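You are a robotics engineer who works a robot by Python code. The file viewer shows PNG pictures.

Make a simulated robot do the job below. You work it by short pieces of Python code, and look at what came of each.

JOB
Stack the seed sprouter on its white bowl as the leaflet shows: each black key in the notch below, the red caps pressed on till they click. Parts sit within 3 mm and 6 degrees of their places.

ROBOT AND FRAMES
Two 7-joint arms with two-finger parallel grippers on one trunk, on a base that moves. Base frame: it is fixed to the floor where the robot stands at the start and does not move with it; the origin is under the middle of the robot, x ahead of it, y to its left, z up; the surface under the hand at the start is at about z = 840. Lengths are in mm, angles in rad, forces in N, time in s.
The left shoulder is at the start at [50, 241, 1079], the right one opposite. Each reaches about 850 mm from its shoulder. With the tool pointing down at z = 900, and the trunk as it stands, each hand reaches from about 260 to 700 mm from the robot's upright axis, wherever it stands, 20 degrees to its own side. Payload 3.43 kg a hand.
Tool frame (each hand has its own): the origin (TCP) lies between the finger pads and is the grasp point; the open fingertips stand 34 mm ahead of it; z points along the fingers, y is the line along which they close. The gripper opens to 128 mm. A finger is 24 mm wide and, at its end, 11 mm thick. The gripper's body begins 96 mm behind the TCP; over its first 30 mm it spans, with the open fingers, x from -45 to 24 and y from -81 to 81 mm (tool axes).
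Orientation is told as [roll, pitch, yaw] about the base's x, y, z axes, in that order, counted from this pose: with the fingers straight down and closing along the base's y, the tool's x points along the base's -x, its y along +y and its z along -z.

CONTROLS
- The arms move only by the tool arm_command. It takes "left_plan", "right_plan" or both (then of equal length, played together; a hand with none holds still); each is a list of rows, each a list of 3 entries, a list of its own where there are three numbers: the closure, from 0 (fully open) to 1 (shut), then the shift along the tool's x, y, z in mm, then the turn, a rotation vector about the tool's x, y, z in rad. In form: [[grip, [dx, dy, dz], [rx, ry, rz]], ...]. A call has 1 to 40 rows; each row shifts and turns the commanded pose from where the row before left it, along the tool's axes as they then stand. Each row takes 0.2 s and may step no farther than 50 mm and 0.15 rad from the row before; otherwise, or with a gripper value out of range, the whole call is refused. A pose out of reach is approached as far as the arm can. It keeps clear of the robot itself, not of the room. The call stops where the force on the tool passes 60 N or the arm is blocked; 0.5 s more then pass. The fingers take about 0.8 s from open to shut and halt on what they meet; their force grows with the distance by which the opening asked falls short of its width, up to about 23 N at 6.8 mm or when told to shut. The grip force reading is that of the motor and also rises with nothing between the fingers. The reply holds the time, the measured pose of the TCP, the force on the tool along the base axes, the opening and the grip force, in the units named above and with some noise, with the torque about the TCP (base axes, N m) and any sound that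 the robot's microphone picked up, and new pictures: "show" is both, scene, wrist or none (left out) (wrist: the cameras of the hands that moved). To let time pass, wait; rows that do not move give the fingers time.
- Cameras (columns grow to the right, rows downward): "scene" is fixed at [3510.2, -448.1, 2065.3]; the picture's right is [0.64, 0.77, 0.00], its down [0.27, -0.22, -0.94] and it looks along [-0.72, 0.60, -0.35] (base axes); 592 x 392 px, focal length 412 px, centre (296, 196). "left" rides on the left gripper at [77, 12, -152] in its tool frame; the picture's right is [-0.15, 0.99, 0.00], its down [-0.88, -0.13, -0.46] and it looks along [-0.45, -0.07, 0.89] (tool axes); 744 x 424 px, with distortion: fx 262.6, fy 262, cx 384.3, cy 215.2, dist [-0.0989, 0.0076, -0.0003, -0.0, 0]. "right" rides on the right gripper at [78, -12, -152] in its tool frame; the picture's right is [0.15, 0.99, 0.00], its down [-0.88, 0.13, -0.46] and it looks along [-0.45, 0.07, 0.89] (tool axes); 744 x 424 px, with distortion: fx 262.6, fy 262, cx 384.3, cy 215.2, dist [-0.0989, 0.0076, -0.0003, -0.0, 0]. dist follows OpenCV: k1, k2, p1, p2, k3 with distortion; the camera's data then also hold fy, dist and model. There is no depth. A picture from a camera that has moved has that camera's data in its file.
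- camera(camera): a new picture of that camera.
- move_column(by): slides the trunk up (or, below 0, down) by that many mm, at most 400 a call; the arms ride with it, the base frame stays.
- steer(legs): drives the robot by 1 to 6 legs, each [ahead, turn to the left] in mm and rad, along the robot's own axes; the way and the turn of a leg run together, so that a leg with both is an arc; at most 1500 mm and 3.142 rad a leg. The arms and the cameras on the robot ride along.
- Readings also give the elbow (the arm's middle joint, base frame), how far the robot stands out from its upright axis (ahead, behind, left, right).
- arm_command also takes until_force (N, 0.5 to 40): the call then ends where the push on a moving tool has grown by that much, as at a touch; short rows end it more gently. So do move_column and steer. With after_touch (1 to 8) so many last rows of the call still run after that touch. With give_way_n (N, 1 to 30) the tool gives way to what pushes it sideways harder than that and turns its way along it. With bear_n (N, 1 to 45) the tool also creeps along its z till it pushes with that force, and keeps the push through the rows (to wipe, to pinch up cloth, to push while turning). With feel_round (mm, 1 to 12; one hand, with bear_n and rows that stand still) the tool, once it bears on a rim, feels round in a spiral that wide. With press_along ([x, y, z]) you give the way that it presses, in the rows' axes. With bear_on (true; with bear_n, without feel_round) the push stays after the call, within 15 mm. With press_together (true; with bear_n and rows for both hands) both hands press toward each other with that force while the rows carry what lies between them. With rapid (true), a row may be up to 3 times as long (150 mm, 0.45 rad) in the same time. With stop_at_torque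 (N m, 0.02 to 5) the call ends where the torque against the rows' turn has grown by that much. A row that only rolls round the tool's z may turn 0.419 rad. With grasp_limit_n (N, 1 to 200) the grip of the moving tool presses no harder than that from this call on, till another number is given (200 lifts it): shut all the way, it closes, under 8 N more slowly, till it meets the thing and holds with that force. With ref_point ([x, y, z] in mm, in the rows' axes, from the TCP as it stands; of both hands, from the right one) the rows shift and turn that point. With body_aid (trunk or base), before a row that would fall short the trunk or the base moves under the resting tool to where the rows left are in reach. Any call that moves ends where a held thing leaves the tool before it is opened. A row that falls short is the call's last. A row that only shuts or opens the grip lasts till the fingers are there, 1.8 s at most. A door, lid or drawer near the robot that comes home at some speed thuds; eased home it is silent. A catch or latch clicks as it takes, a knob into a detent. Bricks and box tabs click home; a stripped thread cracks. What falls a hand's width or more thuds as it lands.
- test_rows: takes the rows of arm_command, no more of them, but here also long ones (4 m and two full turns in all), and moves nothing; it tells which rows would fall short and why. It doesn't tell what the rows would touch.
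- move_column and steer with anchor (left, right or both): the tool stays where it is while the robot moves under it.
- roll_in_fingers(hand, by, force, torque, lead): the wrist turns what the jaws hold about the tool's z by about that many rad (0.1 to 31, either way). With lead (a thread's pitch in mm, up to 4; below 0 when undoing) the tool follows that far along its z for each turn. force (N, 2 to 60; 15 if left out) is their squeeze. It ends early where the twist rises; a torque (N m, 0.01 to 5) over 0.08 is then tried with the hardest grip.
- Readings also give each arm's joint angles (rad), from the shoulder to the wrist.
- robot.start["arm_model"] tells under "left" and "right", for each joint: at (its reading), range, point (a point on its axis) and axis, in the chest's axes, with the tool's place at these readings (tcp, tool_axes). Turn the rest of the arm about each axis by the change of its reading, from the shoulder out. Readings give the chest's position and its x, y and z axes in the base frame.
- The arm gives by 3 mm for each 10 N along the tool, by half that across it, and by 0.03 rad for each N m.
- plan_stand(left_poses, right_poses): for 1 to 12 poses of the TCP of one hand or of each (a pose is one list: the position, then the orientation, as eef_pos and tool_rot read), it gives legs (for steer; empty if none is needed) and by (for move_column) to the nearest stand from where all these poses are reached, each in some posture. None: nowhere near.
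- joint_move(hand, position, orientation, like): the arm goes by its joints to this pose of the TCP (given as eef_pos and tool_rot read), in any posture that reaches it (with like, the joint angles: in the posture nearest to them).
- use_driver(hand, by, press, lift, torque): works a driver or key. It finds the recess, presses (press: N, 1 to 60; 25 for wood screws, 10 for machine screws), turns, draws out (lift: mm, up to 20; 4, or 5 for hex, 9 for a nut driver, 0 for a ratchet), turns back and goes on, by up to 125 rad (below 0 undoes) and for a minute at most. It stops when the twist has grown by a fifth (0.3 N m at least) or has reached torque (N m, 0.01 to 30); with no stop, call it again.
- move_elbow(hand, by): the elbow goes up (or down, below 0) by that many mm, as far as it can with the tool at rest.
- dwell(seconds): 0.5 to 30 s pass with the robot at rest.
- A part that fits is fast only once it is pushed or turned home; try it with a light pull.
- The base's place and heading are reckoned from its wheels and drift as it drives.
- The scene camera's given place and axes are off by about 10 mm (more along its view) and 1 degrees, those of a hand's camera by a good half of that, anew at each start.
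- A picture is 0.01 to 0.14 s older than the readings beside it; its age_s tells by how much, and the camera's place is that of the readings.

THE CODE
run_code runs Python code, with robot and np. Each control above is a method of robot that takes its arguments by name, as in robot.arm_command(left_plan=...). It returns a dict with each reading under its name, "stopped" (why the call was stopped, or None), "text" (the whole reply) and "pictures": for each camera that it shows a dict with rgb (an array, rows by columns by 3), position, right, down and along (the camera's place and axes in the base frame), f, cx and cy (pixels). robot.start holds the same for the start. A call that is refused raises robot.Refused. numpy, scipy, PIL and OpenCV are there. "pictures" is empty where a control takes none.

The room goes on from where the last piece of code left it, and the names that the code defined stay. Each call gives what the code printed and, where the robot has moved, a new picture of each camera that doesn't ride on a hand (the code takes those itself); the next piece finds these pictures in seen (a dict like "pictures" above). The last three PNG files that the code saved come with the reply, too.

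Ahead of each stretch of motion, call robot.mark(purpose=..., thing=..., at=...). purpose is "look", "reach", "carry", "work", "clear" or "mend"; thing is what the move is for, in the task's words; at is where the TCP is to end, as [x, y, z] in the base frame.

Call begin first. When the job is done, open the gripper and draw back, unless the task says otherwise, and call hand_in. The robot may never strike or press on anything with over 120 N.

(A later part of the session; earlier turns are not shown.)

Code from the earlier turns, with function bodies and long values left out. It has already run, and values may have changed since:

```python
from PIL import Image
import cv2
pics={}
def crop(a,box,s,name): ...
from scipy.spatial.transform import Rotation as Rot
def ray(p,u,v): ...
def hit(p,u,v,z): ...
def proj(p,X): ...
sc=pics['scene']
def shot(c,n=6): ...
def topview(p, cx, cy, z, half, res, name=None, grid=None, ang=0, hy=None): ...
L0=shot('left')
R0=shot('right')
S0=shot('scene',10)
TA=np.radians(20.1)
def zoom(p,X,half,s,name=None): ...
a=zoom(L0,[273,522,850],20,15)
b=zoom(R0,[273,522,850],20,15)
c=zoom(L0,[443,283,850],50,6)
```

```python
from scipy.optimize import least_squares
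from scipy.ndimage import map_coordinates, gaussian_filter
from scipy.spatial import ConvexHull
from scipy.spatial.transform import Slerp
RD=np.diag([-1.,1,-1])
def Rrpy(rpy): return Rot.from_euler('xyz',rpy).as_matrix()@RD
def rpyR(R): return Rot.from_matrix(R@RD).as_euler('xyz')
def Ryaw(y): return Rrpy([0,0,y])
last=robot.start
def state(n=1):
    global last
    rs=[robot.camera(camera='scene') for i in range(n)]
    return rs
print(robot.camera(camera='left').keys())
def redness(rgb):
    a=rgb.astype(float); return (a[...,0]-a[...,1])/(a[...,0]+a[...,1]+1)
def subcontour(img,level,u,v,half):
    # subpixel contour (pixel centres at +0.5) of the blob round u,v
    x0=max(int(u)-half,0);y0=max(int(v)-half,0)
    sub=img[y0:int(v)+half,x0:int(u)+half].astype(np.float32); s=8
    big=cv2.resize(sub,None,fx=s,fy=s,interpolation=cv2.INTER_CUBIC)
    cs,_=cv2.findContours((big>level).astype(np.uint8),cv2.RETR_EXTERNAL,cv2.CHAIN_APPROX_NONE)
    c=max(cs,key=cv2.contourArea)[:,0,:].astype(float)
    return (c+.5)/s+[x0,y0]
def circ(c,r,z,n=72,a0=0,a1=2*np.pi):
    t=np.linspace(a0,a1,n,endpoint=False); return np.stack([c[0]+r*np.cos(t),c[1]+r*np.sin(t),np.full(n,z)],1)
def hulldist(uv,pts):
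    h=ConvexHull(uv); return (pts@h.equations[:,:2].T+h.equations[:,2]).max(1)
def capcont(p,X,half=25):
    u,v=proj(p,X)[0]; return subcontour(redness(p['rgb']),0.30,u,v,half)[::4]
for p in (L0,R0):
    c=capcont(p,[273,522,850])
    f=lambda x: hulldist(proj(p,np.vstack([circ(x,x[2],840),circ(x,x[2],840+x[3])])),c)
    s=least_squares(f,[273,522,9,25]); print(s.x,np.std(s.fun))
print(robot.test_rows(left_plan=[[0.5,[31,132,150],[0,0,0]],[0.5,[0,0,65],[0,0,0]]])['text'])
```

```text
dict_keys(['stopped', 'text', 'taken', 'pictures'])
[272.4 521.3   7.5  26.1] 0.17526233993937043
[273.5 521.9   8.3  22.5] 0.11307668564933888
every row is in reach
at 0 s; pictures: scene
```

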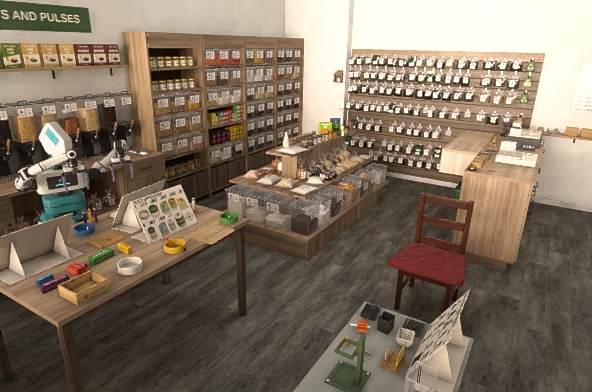

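```python
cur=dict(robot.start)
grip={'left':0.,'right':0.}
def upd(r):
    for k,v in r.items():
        if k!='pictures': cur[k]=v
    return r
def pose(h): return np.array(cur[h+'_eef_pos'],float),Rrpy(cur[h+'_tool_rot'])
def brief(r,hs=('left','right')):
    print('t',r.get('t'),'stopped',r['stopped'],'base',r.get('robot x, y, heading'),'out',r.get('stands out'),'chest',r.get('chest position'))
    for h in hs: print(h,*[f"{k}={r.get(h+'_'+k)}" for k in ['eef_pos','tool_rot','wrist_force','wrist_torque','width','grip_force','elbow','joint angles']])
    for l in r['text'].split('\n'):
        if not any(l.startswith(s) for s in ('left_','right_','t:','trunk','robot x','stands','chest')): print('  >',l)
def path_rows(p0,R0,g0,wps,step=38,astep=0.12,n=None,blend=40):
    # wps: list of (p,R,grip); smooth path with rounded corners and eased ends
    P=[np.array(p0,float)]+[np.array(w[0],float) for w in wps]; Rs=[R0]+[w[1] for w in wps]; G=[g0]+[w[2] for w in wps]
    seg=[max(np.linalg.norm(P[i+1]-P[i]),np.linalg.norm(Rot.from_matrix(Rs[i].T@Rs[i+1]).as_rotvec())*step/astep,1e-3) for i in range(len(wps))]
    S=np.r_[0,np.cumsum(seg)]; Lt=S[-1]
    if n is None: n=max(2,int(np.ceil(Lt/step))+2)
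    w=np.ones(n)
    if n>=5: w[0]=w[-1]=.35; w[1]=w[-2]=.75
    elif n>=3: w[0]=w[-1]=.6
    s=np.cumsum(w)/w.sum()*Lt
    sl=Slerp(S,Rot.from_matrix(Rs)); P=np.array(P)
    def pos(x):
        b=min(blend,x,Lt-x); xs=np.linspace(x-b,x+b,21)
        return np.array([np.interp(xs,S,P[:,k]).mean() for k in range(3)])
    rows=[];p=P[0];R=R0
    for x in s:
        x=min(x,Lt); q=pos(x); Q=sl(x).as_matrix()
        rows.append([float(np.clip(np.interp(x,S,G),0,1)),(R.T@(q-p)).tolist(),Rot.from_matrix(R.T@Q).as_rotvec().tolist()]); p,R=q,Q
    return rows
def rows_for(h,wps,**k):
    p,R=pose(h); return path_rows(p,R,grip[h],wps,**k)
def go(h,wps,step=38,astep=0.12,n=None,blend=40,still=0,quiet=False,**kw):
    rows=rows_for(h,wps,step=step,astep=astep,n=n,blend=blend)
    rows+=[[rows[-1][0],[0,0,0],[0,0,0]]]*still
    r=upd(robot.arm_command(**{h+'_plan':rows},**kw)); grip[h]=rows[-1][0]
    if not quiet: brief(r,(h,))
    return r
shots=[]
def look(h,tag,n=5,save=None,s=2):
    p=shot(h,n); p['tag']=tag; p['hand']=h; p['tcp'],p['R']=pose(h); p['base']=cur['robot x, y, heading']; p['width']=cur[h+'_width']; shots.append(p)
    if save:
        im=Image.fromarray(p['rgb']); im.resize((im.width*s,im.height*s),Image.BICUBIC).save(save)
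    return p
for p,h in((L0,'left'),(R0,'right')):
    p['tag']='start';p['hand']=h;p['tcp'],p['R']=pose(h);p['base']=cur['robot x, y, heading'];p['width']=128;shots.append(p)
robot.mark(purpose='reach',thing='red cap',at=[273,522,884])
r=go('left',[([273,522,1000],Ryaw(0),.45),([273,522,930],Ryaw(0),.62)])
L1=look('left','capA hover',save='a.png')
```

```text
t 2.3 stopped None base [0.3, 1.5, -0.002] out [414.0, 280.0, 588.0, 296.0] chest [1.6, 0.5, 1079.8]
left eef_pos=[272.3, 524.0, 929.2] tool_rot=[0.002, -0.007, 0.0] wrist_force=[-0.5, 0.5, 0.0] wrist_torque=[-0.02, 0.01, 0.03] width=48.8 grip_force=0.2 elbow=[-29.1, 522.3, 1185.5] joint angles=[0.75, 2.053, -0.759, 1.979, 1.908, -1.477, 0.059]
  > left joints allow a turn about the tool's z of: [3.142, -3.316]
at 2 s; pictures: scene, a.png
```

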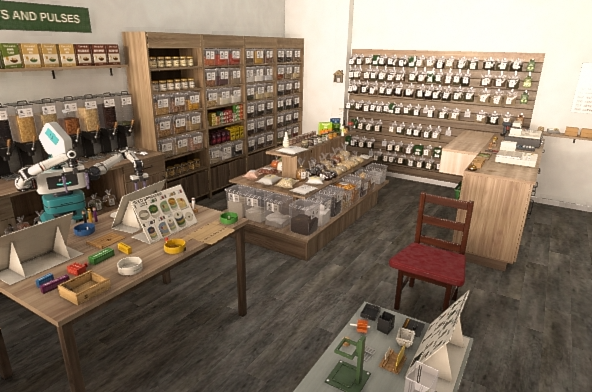

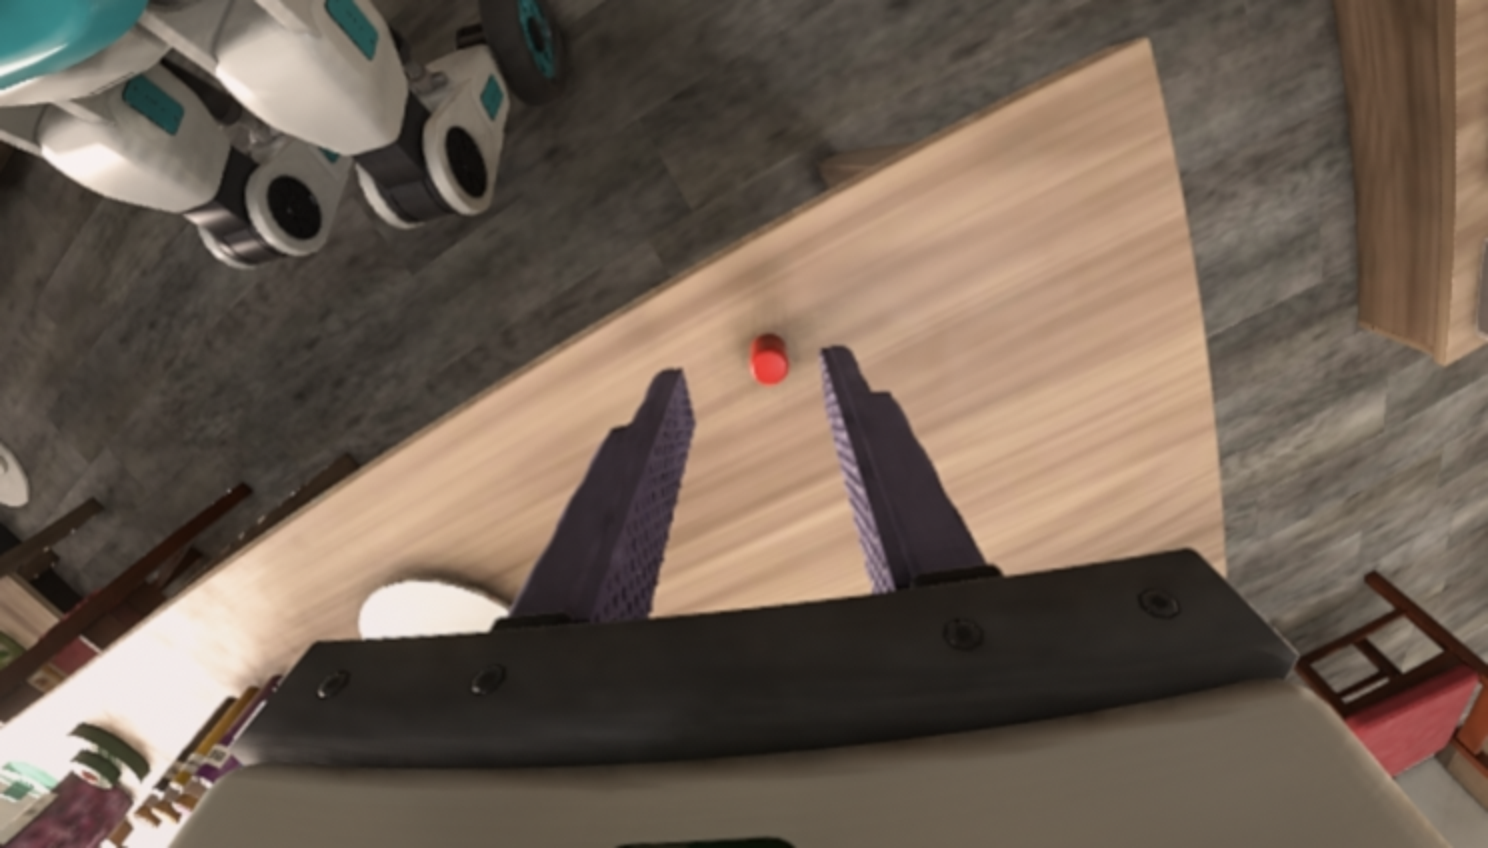

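```python
def fingerpts(w):
    L=[]
    for s in(-1,1):
        L.append(np.array([[12,s*w/2,-60],[12,s*w/2,34],[-12,s*w/2,34],[-12,s*w/2,-60]]))
        L.append(np.array([[12,s*w/2,34],[12,s*(w/2+11),34],[12,s*(w/2+11),10]]))
    return L
def overlay(p,lines,box,s,name=None,cols=None,closed=False):
    im=np.array(Image.fromarray(p['rgb']).crop(box).resize(((box[2]-box[0])*s,(box[3]-box[1])*s),Image.BICUBIC))
    for i,l in enumerate(lines):
        l=np.array(l,float)
        if len(l)<20: l=np.vstack([np.linspace(l[j],l[j+1],10) for j in range(len(l)-1)])
        uv=(proj(p,l)-box[:2])*s
        cv2.polylines(im,[(uv*16).astype(np.int32)],closed,cols[i] if cols else (0,255,0),1,cv2.LINE_AA,4)
    if name: Image.fromarray(im).save(name)
    return im
def toolto(p,X): return p['tcp']+np.array(X,float)@p['R'].T
overlay(L1,[toolto(L1,l) for l in fingerpts(48.8)],(290,150,480,270),8,'a.png')
overlay(L0,[toolto(L0,l) for l in fingerpts(128)],(230,140,540,290),5,'b.png')
overlay(R0,[toolto(R0,l) for l in fingerpts(128)],(230,140,540,290),5,'c.png')
c=capcont(L1,[273,522,850])
f=lambda x: hulldist(proj(L1,np.vstack([circ(x,x[2],840),circ(x,x[2],840+x[3])])),c)
s=least_squares(f,[273,522,9,25]); print(s.x,np.std(s.fun))
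def tri(obs):
    A=np.zeros((3,3));b=np.zeros(3)
    for p,u,v in obs:
        d=ray(p,u,v);M=np.eye(3)-np.outer(d,d);A+=M;b+=M@p['position']
    X=np.linalg.solve(A,b); return X,[proj(p,X)[0]-[u,v] for p,u,v in obs]
print(tri([(L0,1168/2,27/2),(L1,1148/2,38/2)]))
for p in (L0,L1,R0): print(p['R'].T@(p['position']-p['tcp']), np.round(p['R'].T@p['along']*1000))
```

```text
[275.9 523.3   8.1  22.7] 0.48057527804844047
(array([154.7, 728. , 794.5]), [array([0.5, 0.6]), array([-0.8, -1. ])])
[  77.3   10.7 -152.8] [-450.  -65.  891.]
[  77.2   10.9 -153.7] [-450.  -68.  890.]
[  77.5  -11.4 -151.2] [-450.   65.  891.]
at 2 s; pictures: a.png, b.png, c.png
```

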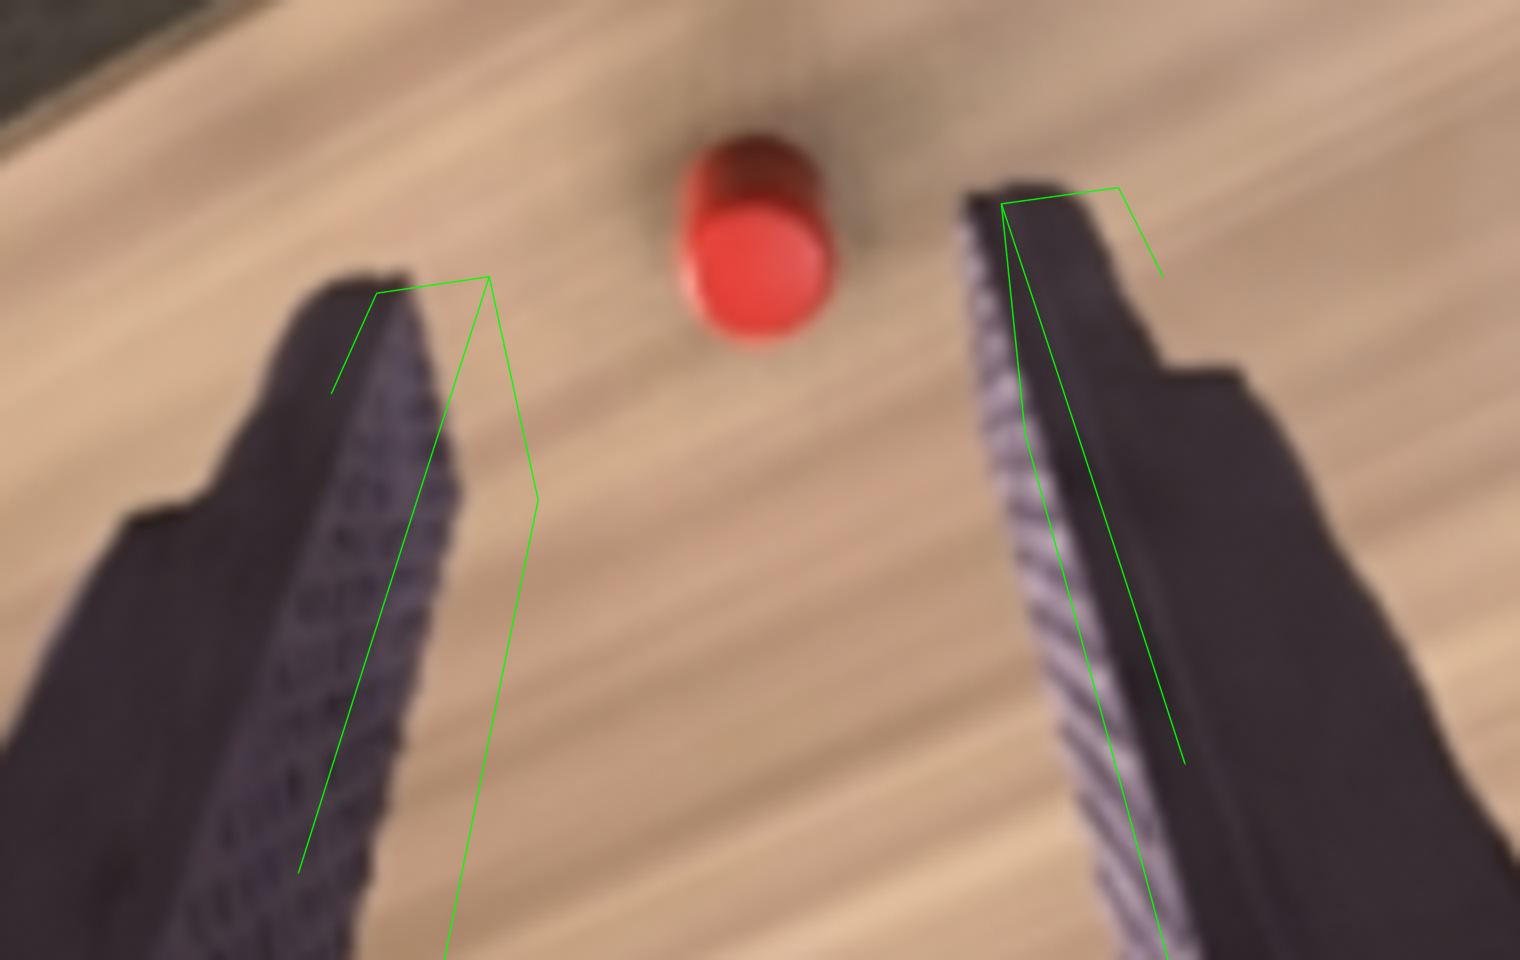

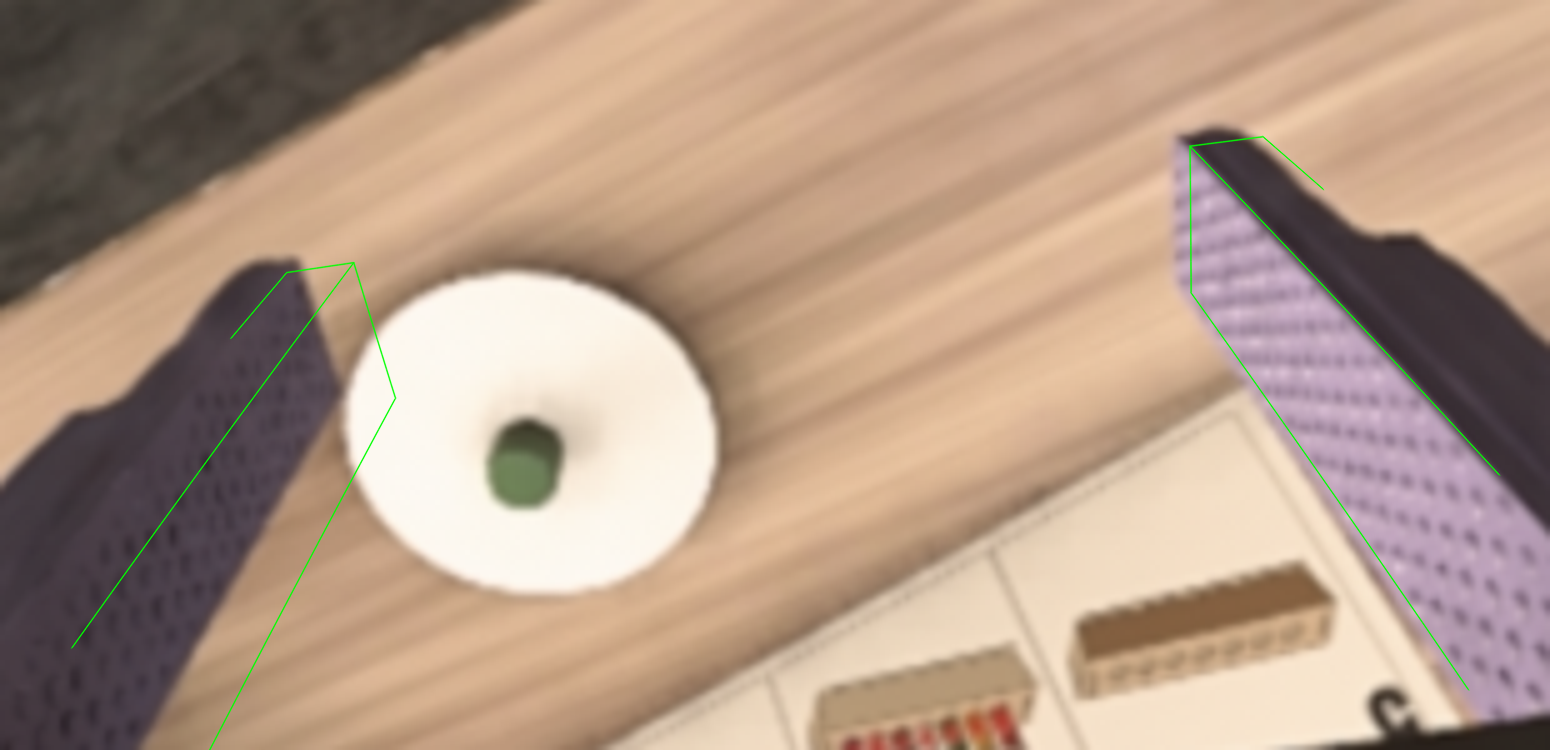

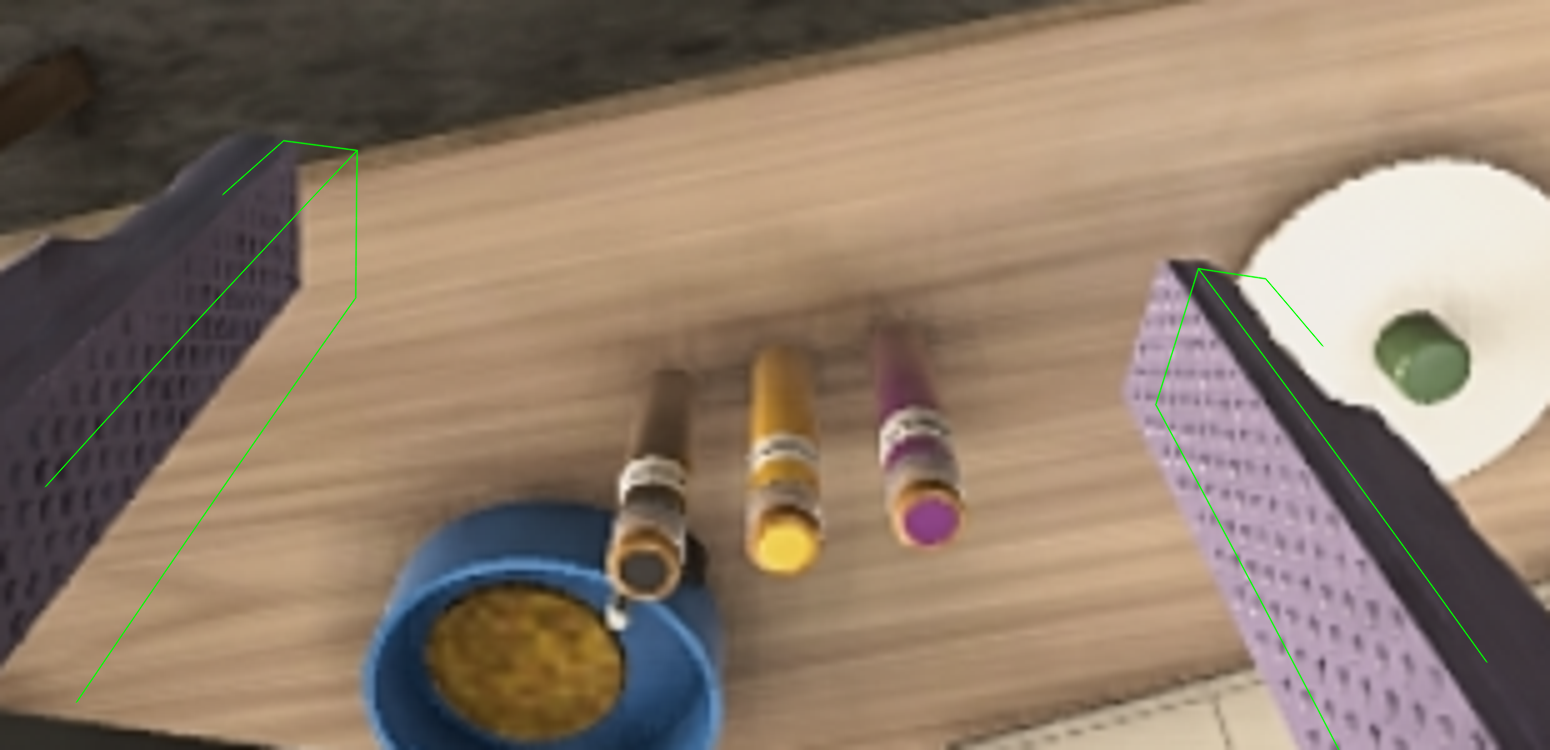

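```python
np.set_printoptions(precision=3,suppress=True)
for i in range(6):
    p=robot.camera(camera='left')['pictures']['left']; print(p['position'],np.array(p['along'])*1000,np.array(p['right'])*1000)
a=topview(L0,330,480,840,260,0.6,None,None,0,320); b=topview(L1,330,480,840,260,0.6,None,None,0,320)
Image.fromarray(np.hstack([a,b])).save('a.png')
```

```text
[ 194.   534.6 1082.4] [ 456.3  -65.9 -887.4] [148.6 988.9   3. ]
[ 194.   534.6 1082.4] [ 456.3  -65.9 -887.4] [148.6 988.9   3. ]
[ 194.   534.6 1082.4] [ 456.3  -65.9 -887.4] [148.6 988.9   3. ]
[ 194.   534.6 1082.4] [ 456.3  -65.9 -887.4] [148.6 988.9   3. ]
[ 194.   534.6 1082.4] [ 456.3  -65.9 -887.4] [148.6 988.9   3. ]
[ 194.   534.6 1082.4] [ 456.3  -65.9 -887.4] [148.6 988.9   3. ]
at 2 s; pictures: none, as the robot has not moved
```

View /workdir/runs/start0/a.png

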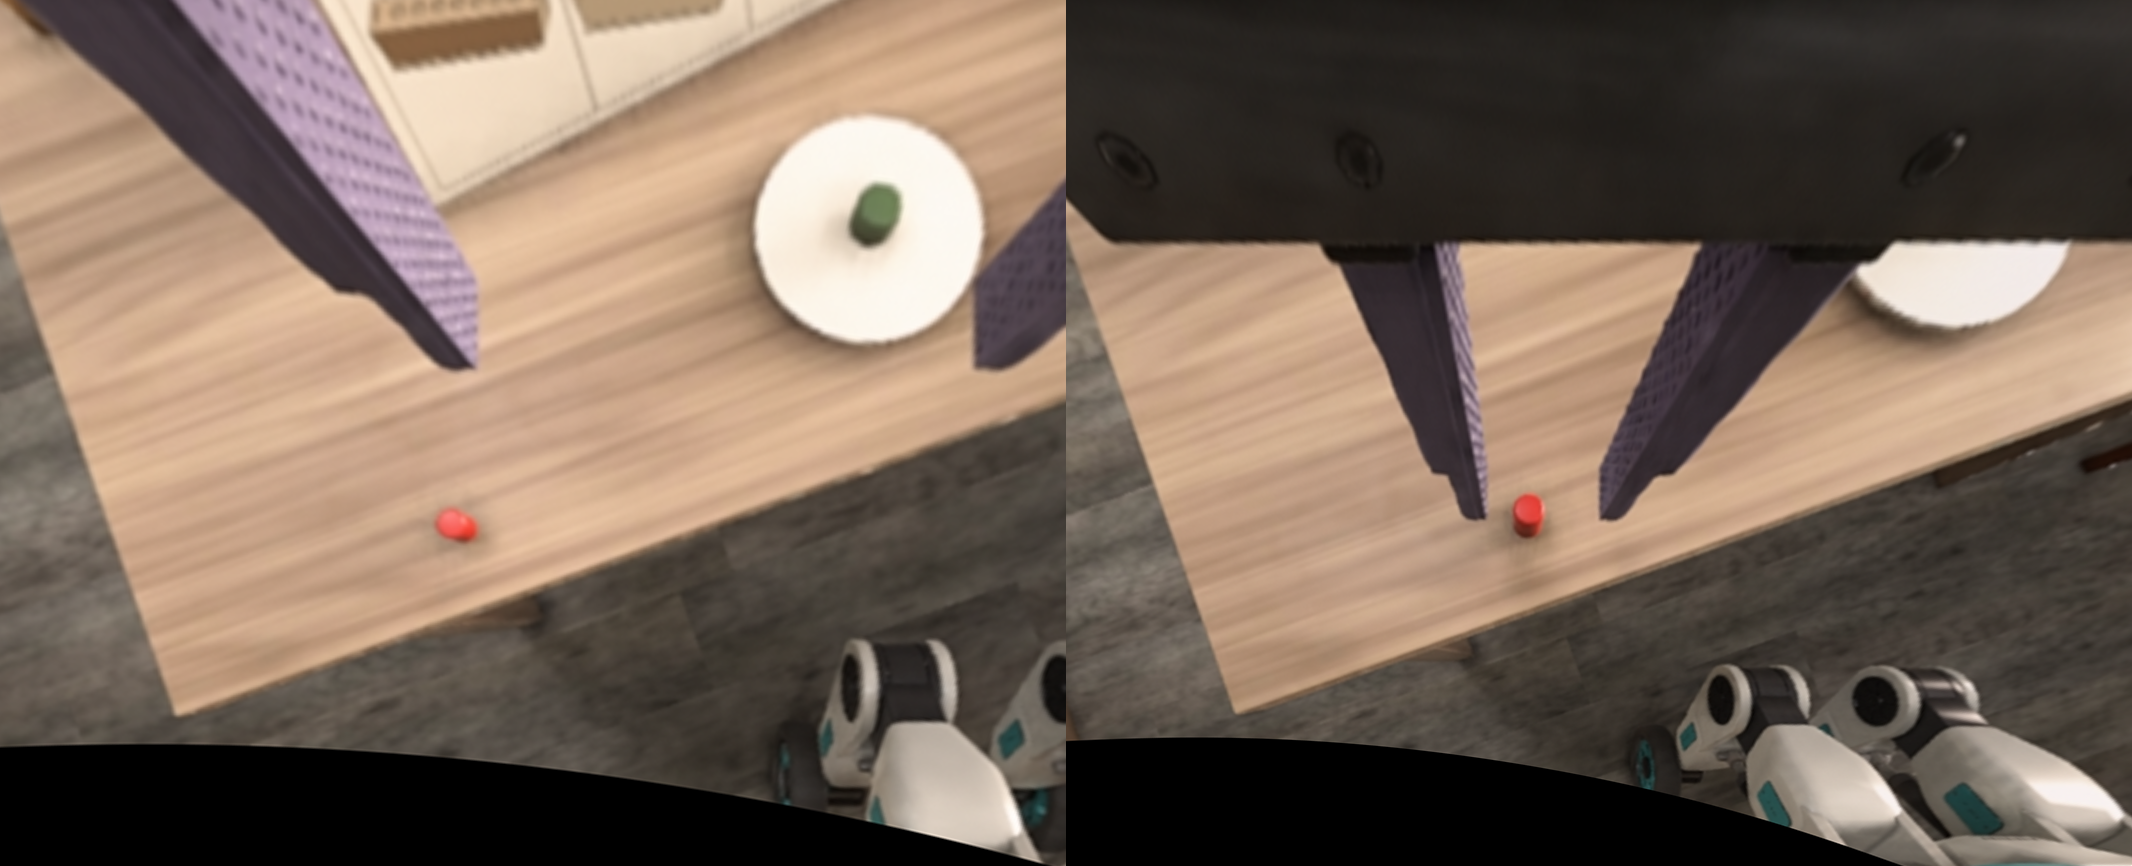

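```python
def camM(p): return np.stack([p['right'],p['down'],p['along']],1)
# nominal mounts (tool frame)
MNT={}
for h,sg in (('left',1),('right',-1)):
    al=np.array([-.45,-.0665*sg,.8906]); al/=np.linalg.norm(al); rt=np.array([-.1462*sg,.98926,0]); rt-=al*(rt@al); rt/=np.linalg.norm(rt)
    MNT[h]=(np.array([77.5,11.5*sg,-152.]),np.stack([rt,np.cross(al,rt),al],1))
def toolpose(p):
    t,M=MNT[p['hand']]; U,_,Vt=np.linalg.svd(camM(p)); R=U@Vt@M.T; return p['position']-R@t,R
for p in shots:
    t,R=toolpose(p); print(p['hand'],t,rpyR(R),p['tcp'],rpyR(p['R']))
CAL={'left':np.zeros(6),'right':np.zeros(6)}
def cal(p,c=None,intool=False):
    c=CAL[p['hand']] if c is None else c
    t,M=MNT[p['hand']]; T,R=toolpose(p)
    if intool: T,R=np.zeros(3),np.eye(3)
    q=dict(p); q['position']=T+R@(t+c[:3]); C=R@Rot.from_rotvec(c[3:]/1000).as_matrix()@M
    q['right'],q['down'],q['along']=C.T; q['tcp'],q['R']=T,R
    return q
FO=[(L1,[(12,-1,290+408/8,150+273/8),(-12,-1,290+462/8,150+492/8),(12,1,290+964/8,150+194/8)]),
    (L0,[(12,-1,230+299/5,140+259/5),(-12,-1,230+341/5,140+392/5),(12,1,230+1177/5,140+134/5),(-12,1,230+1176/5,140+286/5)]),
    (R0,[(12,-1,230+297/5,140+138/5),(-12,-1,230+300/5,140+287/5),(12,1,230+1169/5,140+260/5),(-12,1,230+1124/5,140+394/5)])]
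def fres(C,g):
    o=[]
    for p,l in FO:
        q=cal(p,C[p['hand']],True)
        for x,sg,u,v in l: o+=list(proj(q,[x,sg*(p['width']+g)/2,34])[0]-[u,v])
    return np.array(o)
def f(x):
    C={'left':x[:6],'right':x[6:12]}
    return np.r_[fres(C,x[12])/.4,x[:3]/4,x[3:6]/7,x[6:9]/4,x[9:12]/7]
s=least_squares(f,np.zeros(13)); print(s.x,s.fun[:22]*.4)
CAL={'left':s.x[:6],'right':s.x[6:12]}
for p in (L0,L1,R0):
    c=capcont(p,[273,522,850]); q=cal(p)
    f=lambda x: hulldist(proj(q,np.vstack([circ(x,x[2],840),circ(x,x[2],840+x[3])])),c)
    s=least_squares(f,[273,522,9,25]); print(s.x,np.std(s.fun))
```

```text
left [ 304.548  389.532 1102.924] [-0.001 -0.001  0.002] [ 304.4  390.1 1102.2] [-0.002 -0.002  0.001]
right [ 368.491   51.719 1099.182] [-0.001  0.     0.   ] [ 368.5   52.  1100. ] [0.001 0.    0.   ]
left [272.581 523.202 930.948] [ 0.002 -0.007 -0.002] [272.3 524.  929.2] [ 0.002 -0.007  0.   ]
[-2.721  3.452  3.593 -2.613 -4.971 -4.109 -0.553  5.501  1.707 -4.756
 -2.38  -1.421  3.097] [-0.251 -0.38  -0.38   0.904  0.264 -0.18   0.027 -0.68   0.621  0.405
 -0.334  0.134  0.113 -0.147  0.193  0.001 -0.124 -0.035 -0.347 -0.279
  0.327  0.335]
[276.294 525.158   7.482  25.62 ] 0.18512619902595293
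[287.247 526.718   8.816 -24.642] 0.46123967393835824
[274.286 529.884   8.3    22.542] 0.1151375173303256
at 2 s; pictures: none, as the robot has not moved
```

```python
def fitcap(p,X,z0,free=True,r=8.3,h=23):
    c=capcont(p,X); q=cal(p)
    if free:
        f=lambda x: hulldist(proj(q,np.vstack([circ(x,x[2],z0),circ(x,x[2],z0+x[3])])),c)
        s=least_squares(f,[X[0],X[1],r,h],bounds=([-1e4,-1e4,3,10],[1e4,1e4,20,50]))
    else:
        f=lambda x: hulldist(proj(q,np.vstack([circ(x,r,z0),circ(x,r,z0+h)])),c)
        s=least_squares(f,[X[0],X[1]])
    return s.x,np.std(s.fun)
x,e=fitcap(L1,[277,528,850],840); print(x,e)
def settle_pose(p):
    T,R=toolpose(p); cur[p['hand']+'_eef_pos']=T; cur[p['hand']+'_tool_rot']=rpyR(R)
settle_pose(L1)
r=go('left',[([x[0],x[1],885],Ryaw(0),.70)],step=20)
L2=look('left','capA down',save='a.png'); print(toolpose(L2)[0]); print(fitcap(L2,[x[0],x[1],850],840))
```

```text
[278.784 527.778   7.992  22.337] 0.46123967397777305
t 4.0 stopped None base [0.3, 1.5, -0.002] out [414.0, 280.0, 593.0, 296.0] chest [1.7, 0.5, 1079.8]
left eef_pos=[278.0, 527.1, 884.8] tool_rot=[-0.003, 0.007, 0.0] wrist_force=[-0.5, 0.4, -0.3] wrist_torque=[-0.02, 0.02, -0.03] width=38.9 grip_force=0.0 elbow=[-15.2, 527.5, 1176.4] joint angles=[0.716, 2.002, -0.853, 1.976, 1.84, -1.374, 0.068]
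  > left joints allow a turn about the tool's z of: [2.967, -3.316]
[277.5   526.49  885.349]
(array([276.694, 528.018,   7.653,  24.871]), np.float64(0.32841272215696005))
at 4 s; pictures: scene, a.png
```

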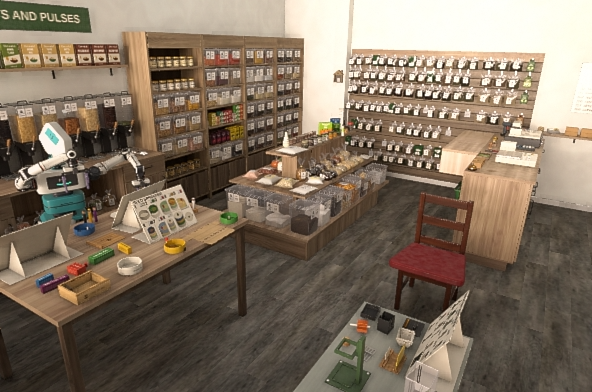

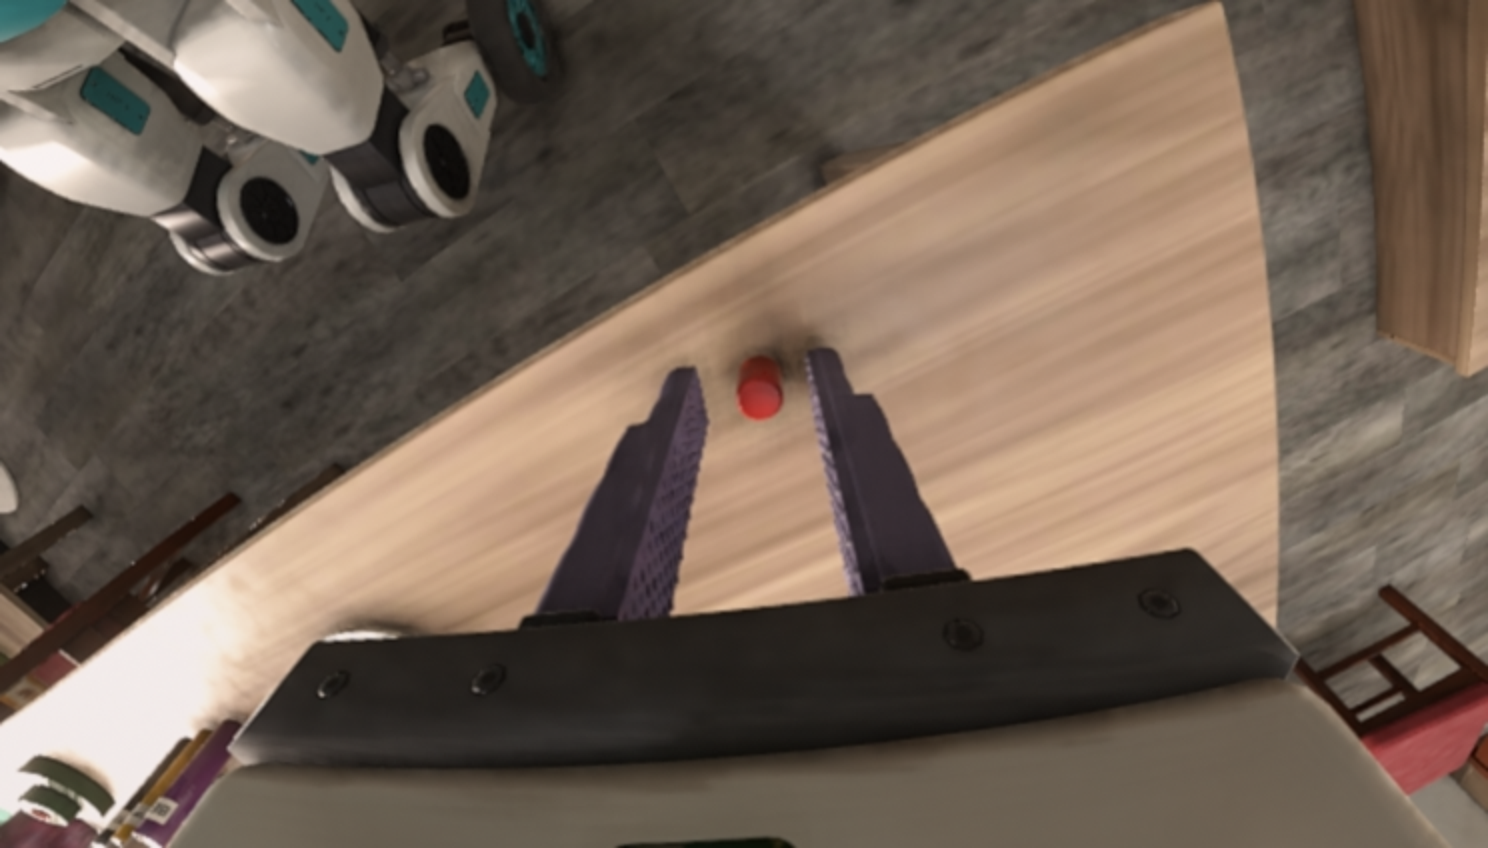

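```python
cmd={'left':(np.array([279.2,526.6,884.1]),Rrpy([-.002,.007,.002])),'right':(np.array([368.5,51.8,1099.5]),Ryaw(0))}
def rows_for(h,wps,**k):
    p,R=cmd[h]; return path_rows(p,R,grip[h],wps,**k)
def integrate(h,rows):
    p,R=cmd[h]
    for g,d,w in rows: p=p+R@np.array(d); R=R@Rot.from_rotvec(w).as_matrix()
    cmd[h]=(p,R); grip[h]=rows[-1][0]
def send(plans,quiet=False,**kw):
    r=upd(robot.arm_command(**{h+'_plan':v for h,v in plans.items()},**kw))
    for h,rows in plans.items():
        integrate(h,rows)
        if r['stopped'] or np.linalg.norm(cmd[h][0]-pose(h)[0])>6:
            print('!! resync',h,cmd[h][0]); cmd[h]=pose(h)
    if not quiet: brief(r,tuple(plans))
    return r
def go(h,wps,step=38,astep=0.12,n=None,blend=40,still=0,**kw):
    rows=rows_for(h,wps,step=step,astep=astep,n=n,blend=blend)
    rows+=[[rows[-1][0],[0,0,0],[0,0,0]]]*still
    return send({h:rows},**kw)
def setgrip(h,g,**kw): return send({h:[[g,[0,0,0],[0,0,0]]]},**kw)
r=setgrip('left',1.0)
L3=look('left','capA gripped')
overlay(cal(L3),[toolto(cal(L3),l) for l in fingerpts(cur['left_width']+3)],(330,160,430,240),12,'a.png');
```

```text
t 4.8 stopped None base [0.3, 1.5, -0.002] out [414.0, 280.0, 593.0, 296.0] chest [1.7, 0.5, 1079.8]
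left eef_pos=[277.9, 527.1, 884.9] tool_rot=[-0.003, 0.007, 0.0] wrist_force=[-0.1, -0.1, 0.5] wrist_torque=[-0.03, 0.04, 0.01] width=16.1 grip_force=22.8 elbow=[-15.2, 527.5, 1176.4] joint angles=[0.716, 2.002, -0.853, 1.976, 1.84, -1.374, 0.068]
  > left joints allow a turn about the tool's z of: [2.967, -3.316]
at 5 s; pictures: scene, a.png
```

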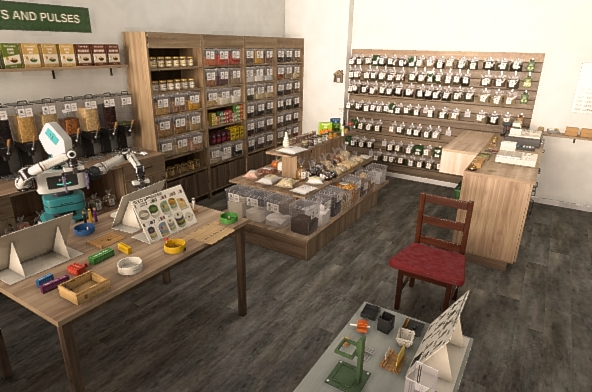

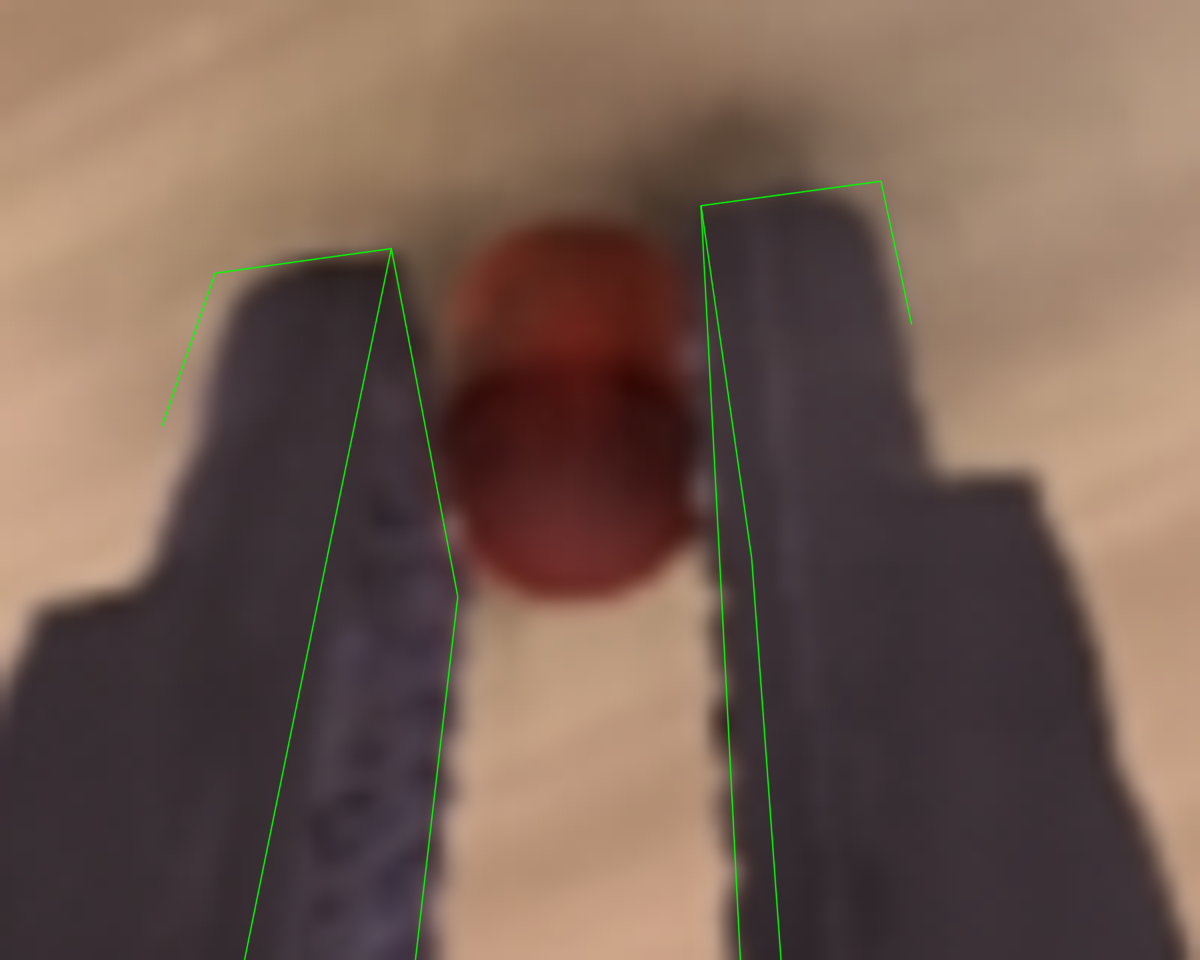

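```python
robot.mark(purpose='carry',thing='red cap',at=[320,275,1105])
r=go('left',[([279,520,990],Ryaw(0),1),([320,275,1105],Ryaw(0),1)],blend=70)
L4=look('left','capA lifted',save='a.png')
```

```text
t 7.6 stopped None base [0.3, 1.5, -0.002] out [414.0, 280.0, 530.0, 296.0] chest [0.9, 0.8, 1078.3]
left eef_pos=[319.3, 274.3, 1104.3] tool_rot=[0.001, 0.003, 0.001] wrist_force=[-0.6, 0.0, 0.5] wrist_torque=[0.02, 0.0, -0.03] width=16.1 grip_force=22.8 elbow=[83.8, 453.1, 1300.5] joint angles=[-0.075, 2.342, 0.623, 1.937, 2.464, -1.656, 0.695]
  > left joints allow a turn about the tool's z of: [4.014, -2.443]
at 8 s; pictures: scene, a.png
```

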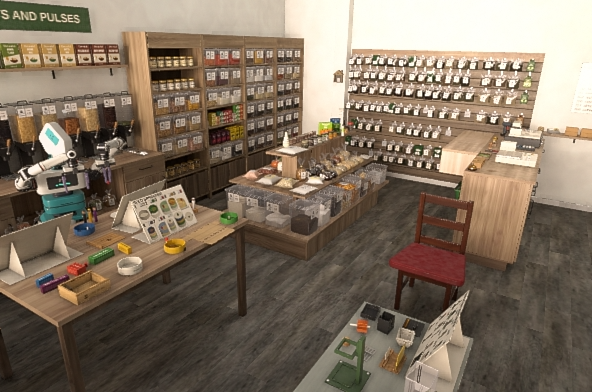

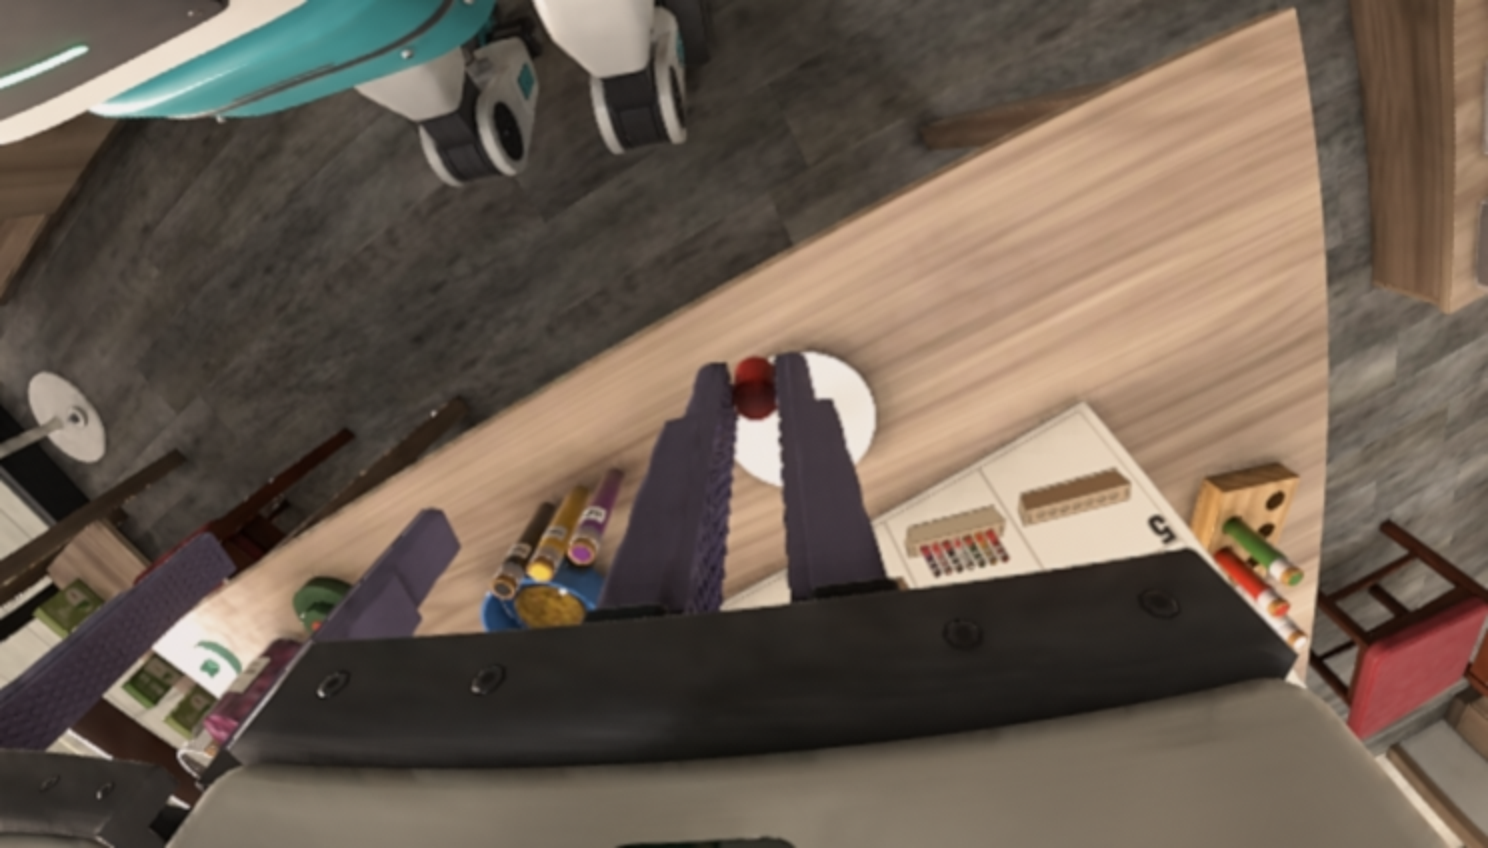

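```python
np.set_printoptions(precision=1,suppress=True)
def uv_(X,a=None):
    a=TA if a is None else a
    return np.array([X[0]*np.cos(a)+X[1]*np.sin(a),-X[0]*np.sin(a)+X[1]*np.cos(a)])
q=cal(L4)
for n,(u,v,z) in dict(corner=(1297,9,840),e1=(700,298,840),e2=(360,508,840),e3=(1328,400,840),e4=(1312,640,840),isl=(1376,283,0),isl2=(1352,5,0),legA=(925,135,0),legB=(458,405,0),cab=(5,300,0),cab2=(110,130,0)).items():
    X=hit(q,u/2,v/2,z); print(n,X,uv_(X))
print('isl top',uv_(tri([(cal(L4),1450/2,310/2),(cal(L2),1466/2,376/2),(cal(L0),1422/2,322/2)])[0]),tri([(cal(L4),1450/2,310/2),(cal(L2),1466/2,376/2),(cal(L0),1422/2,322/2)]))
print('corner',tri([(cal(L4),1297/2,9/2),(cal(L2),1222/2,1/2),(cal(L0),1168/2,27/2),(cal(L1),1148/2,38/2)]))
q=cal(R0)
for n,(u,v,z) in dict(corner=(120,468,840),e1=(700,334,840),e2=(1480,198,840)).items():
    X=hit(q,u/2,v/2,z); print(n,X,uv_(X))
# blue tray
top=np.array([(213,800),(228,725),(290,645),(380,595),(490,573),(600,583),(790,695),(845,775),(861,860),(835,945),(795,995),(232,890),(262,935)])/9+[279,188]
bot=np.array([(330,555),(390,503),(460,476),(540,468),(620,477)])/9+[279,188]
def f(x):
    a=[np.linalg.norm(hit(q,u,v,840+x[3])[:2]-x[:2])-x[2] for u,v in top]
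    b=[np.linalg.norm(hit(q,u,v,840)[:2]-x[:2])-x[2] for u,v in bot]
    return a+b
s=least_squares(f,[610,5,62,45]); print(s.x,s.fun,uv_(s.x))
```

```text
corner [165.3 696.1 840. ] [394.5 596.9]
e1 [332.3 223.2 840. ] [388.8  95.4]
e2 [ 486.7 -171.1  840. ] [ 398.3 -327.9]
e3 [502.7 815.7 840. ] [752.5 593.3]
e4 [886.9 956.3 840. ] [1161.5  593.3]
isl [ 670.3 1934.8    0. ] [1294.4 1586.6]
isl2 [ -12.3 1682.6    0. ] [ 566.6 1584.3]
legA [223.6 636.6   0. ] [428.7 521. ]
legB [ 689.4 -621.3    0. ] [ 433.9 -820.4]
cab [   85.6 -2120.      0. ] [ -648.2 -2020.3]
cab2 [ -205.8 -1338.1     0. ] [ -653.1 -1185.8]
isl top [1282.2 1546.7] (array([ 672.5, 1893.1,  253.7]), [array([0.8, 0.8]), array([ 0.7, -0.5]), array([-1.4, -0.4])])
corner (array([163.9, 703. , 833.9]), [array([ 0.5, -0.1]), array([-2.1,  1.7]), array([ 1.1, -0.2]), array([-1.1, -0.8])])
corner [ 654.2 -637.7  840. ] [ 395.2 -823.7]
e1 [421.3  10.8 840. ] [ 399.4 -134.7]
e2 [168.5 686.1 840. ] [394.  586.3]
[629.6  12.3  66.7  37.8] [ 0.   0.2  0.2  0.3  0.8  0.8 -1.1 -0.6 -0.1  0.1  0.4  0.5  0.1 -2.4
 -0.4  0.4  0.4  0.5] [ 595.5 -204.8]
at 8 s; pictures: none, as the robot has not moved
```

```python
def T2B(u,v): return np.array([u*np.cos(TA)-v*np.sin(TA),u*np.sin(TA)+v*np.cos(TA)])
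def drive(legs,**kw):
    b0=np.array(cur['robot x, y, heading']); r=upd(robot.steer(legs=legs,**kw)); b1=np.array(cur['robot x, y, heading'])
    Rz=Rot.from_euler('z',b1[2]-b0[2]).as_matrix()
    for h in cmd:
        p,R=cmd[h]; cmd[h]=(Rz@(p-[b0[0],b0[1],0])+[b1[0],b1[1],0],Rz@R)
    brief(r); print('table frame',uv_(b1),np.degrees(b1[2]-TA)); print({h:cmd[h][0]-pose(h)[0] for h in cmd})
    return r
e=T2B(1680-320,-210-275)
robot.mark(purpose='carry',thing='red cap',at=[e[0],e[1],1105])
r=drive([[0,float(TA+np.pi/2+0.002)],[600,0],[746,-np.pi/2],[850,0]])
a=look('left','gap');b=look('right','gap')
Image.fromarray(np.vstack([a['rgb'],b['rgb']])).save('a.png')
```

```text
t 23.5 stopped None base [968.2, 1444.8, 0.335] out [414.0, 280.0, 530.0, 296.0] chest [971.8, 1443.0, 1078.1]
left eef_pos=[1183.9, 1807.6, 1104.9] tool_rot=[0.004, -0.001, 0.335] wrist_force=[-0.3, 0.7, 0.2] wrist_torque=[-0.02, 0.01, 0.01] width=16.1 grip_force=23.1 elbow=[902.1, 1898.5, 1302.0] joint angles=[-0.073, 2.342, 0.621, 1.939, 2.463, -1.655, 0.695]
right eef_pos=[1303.6, 1613.4, 1100.5] tool_rot=[0.001, 0.001, 0.333] wrist_force=[0.6, 0.0, -0.1] wrist_torque=[0.0, 0.02, 0.01] width=128.0 grip_force=0.1 elbow=[1350.8, 1341.5, 1221.9] joint angles=[2.035, 0.002, -1.279, 1.332, -1.159, 1.936, -1.665]
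  > cut short: leg 3
table frame [1405.8 1024.1] -0.9059138631174236
{'left': array([-4.4,  1. ,  0.1]), 'right': array([-4.5,  0.6, -1. ])}
at 24 s; pictures: scene, a.png
```

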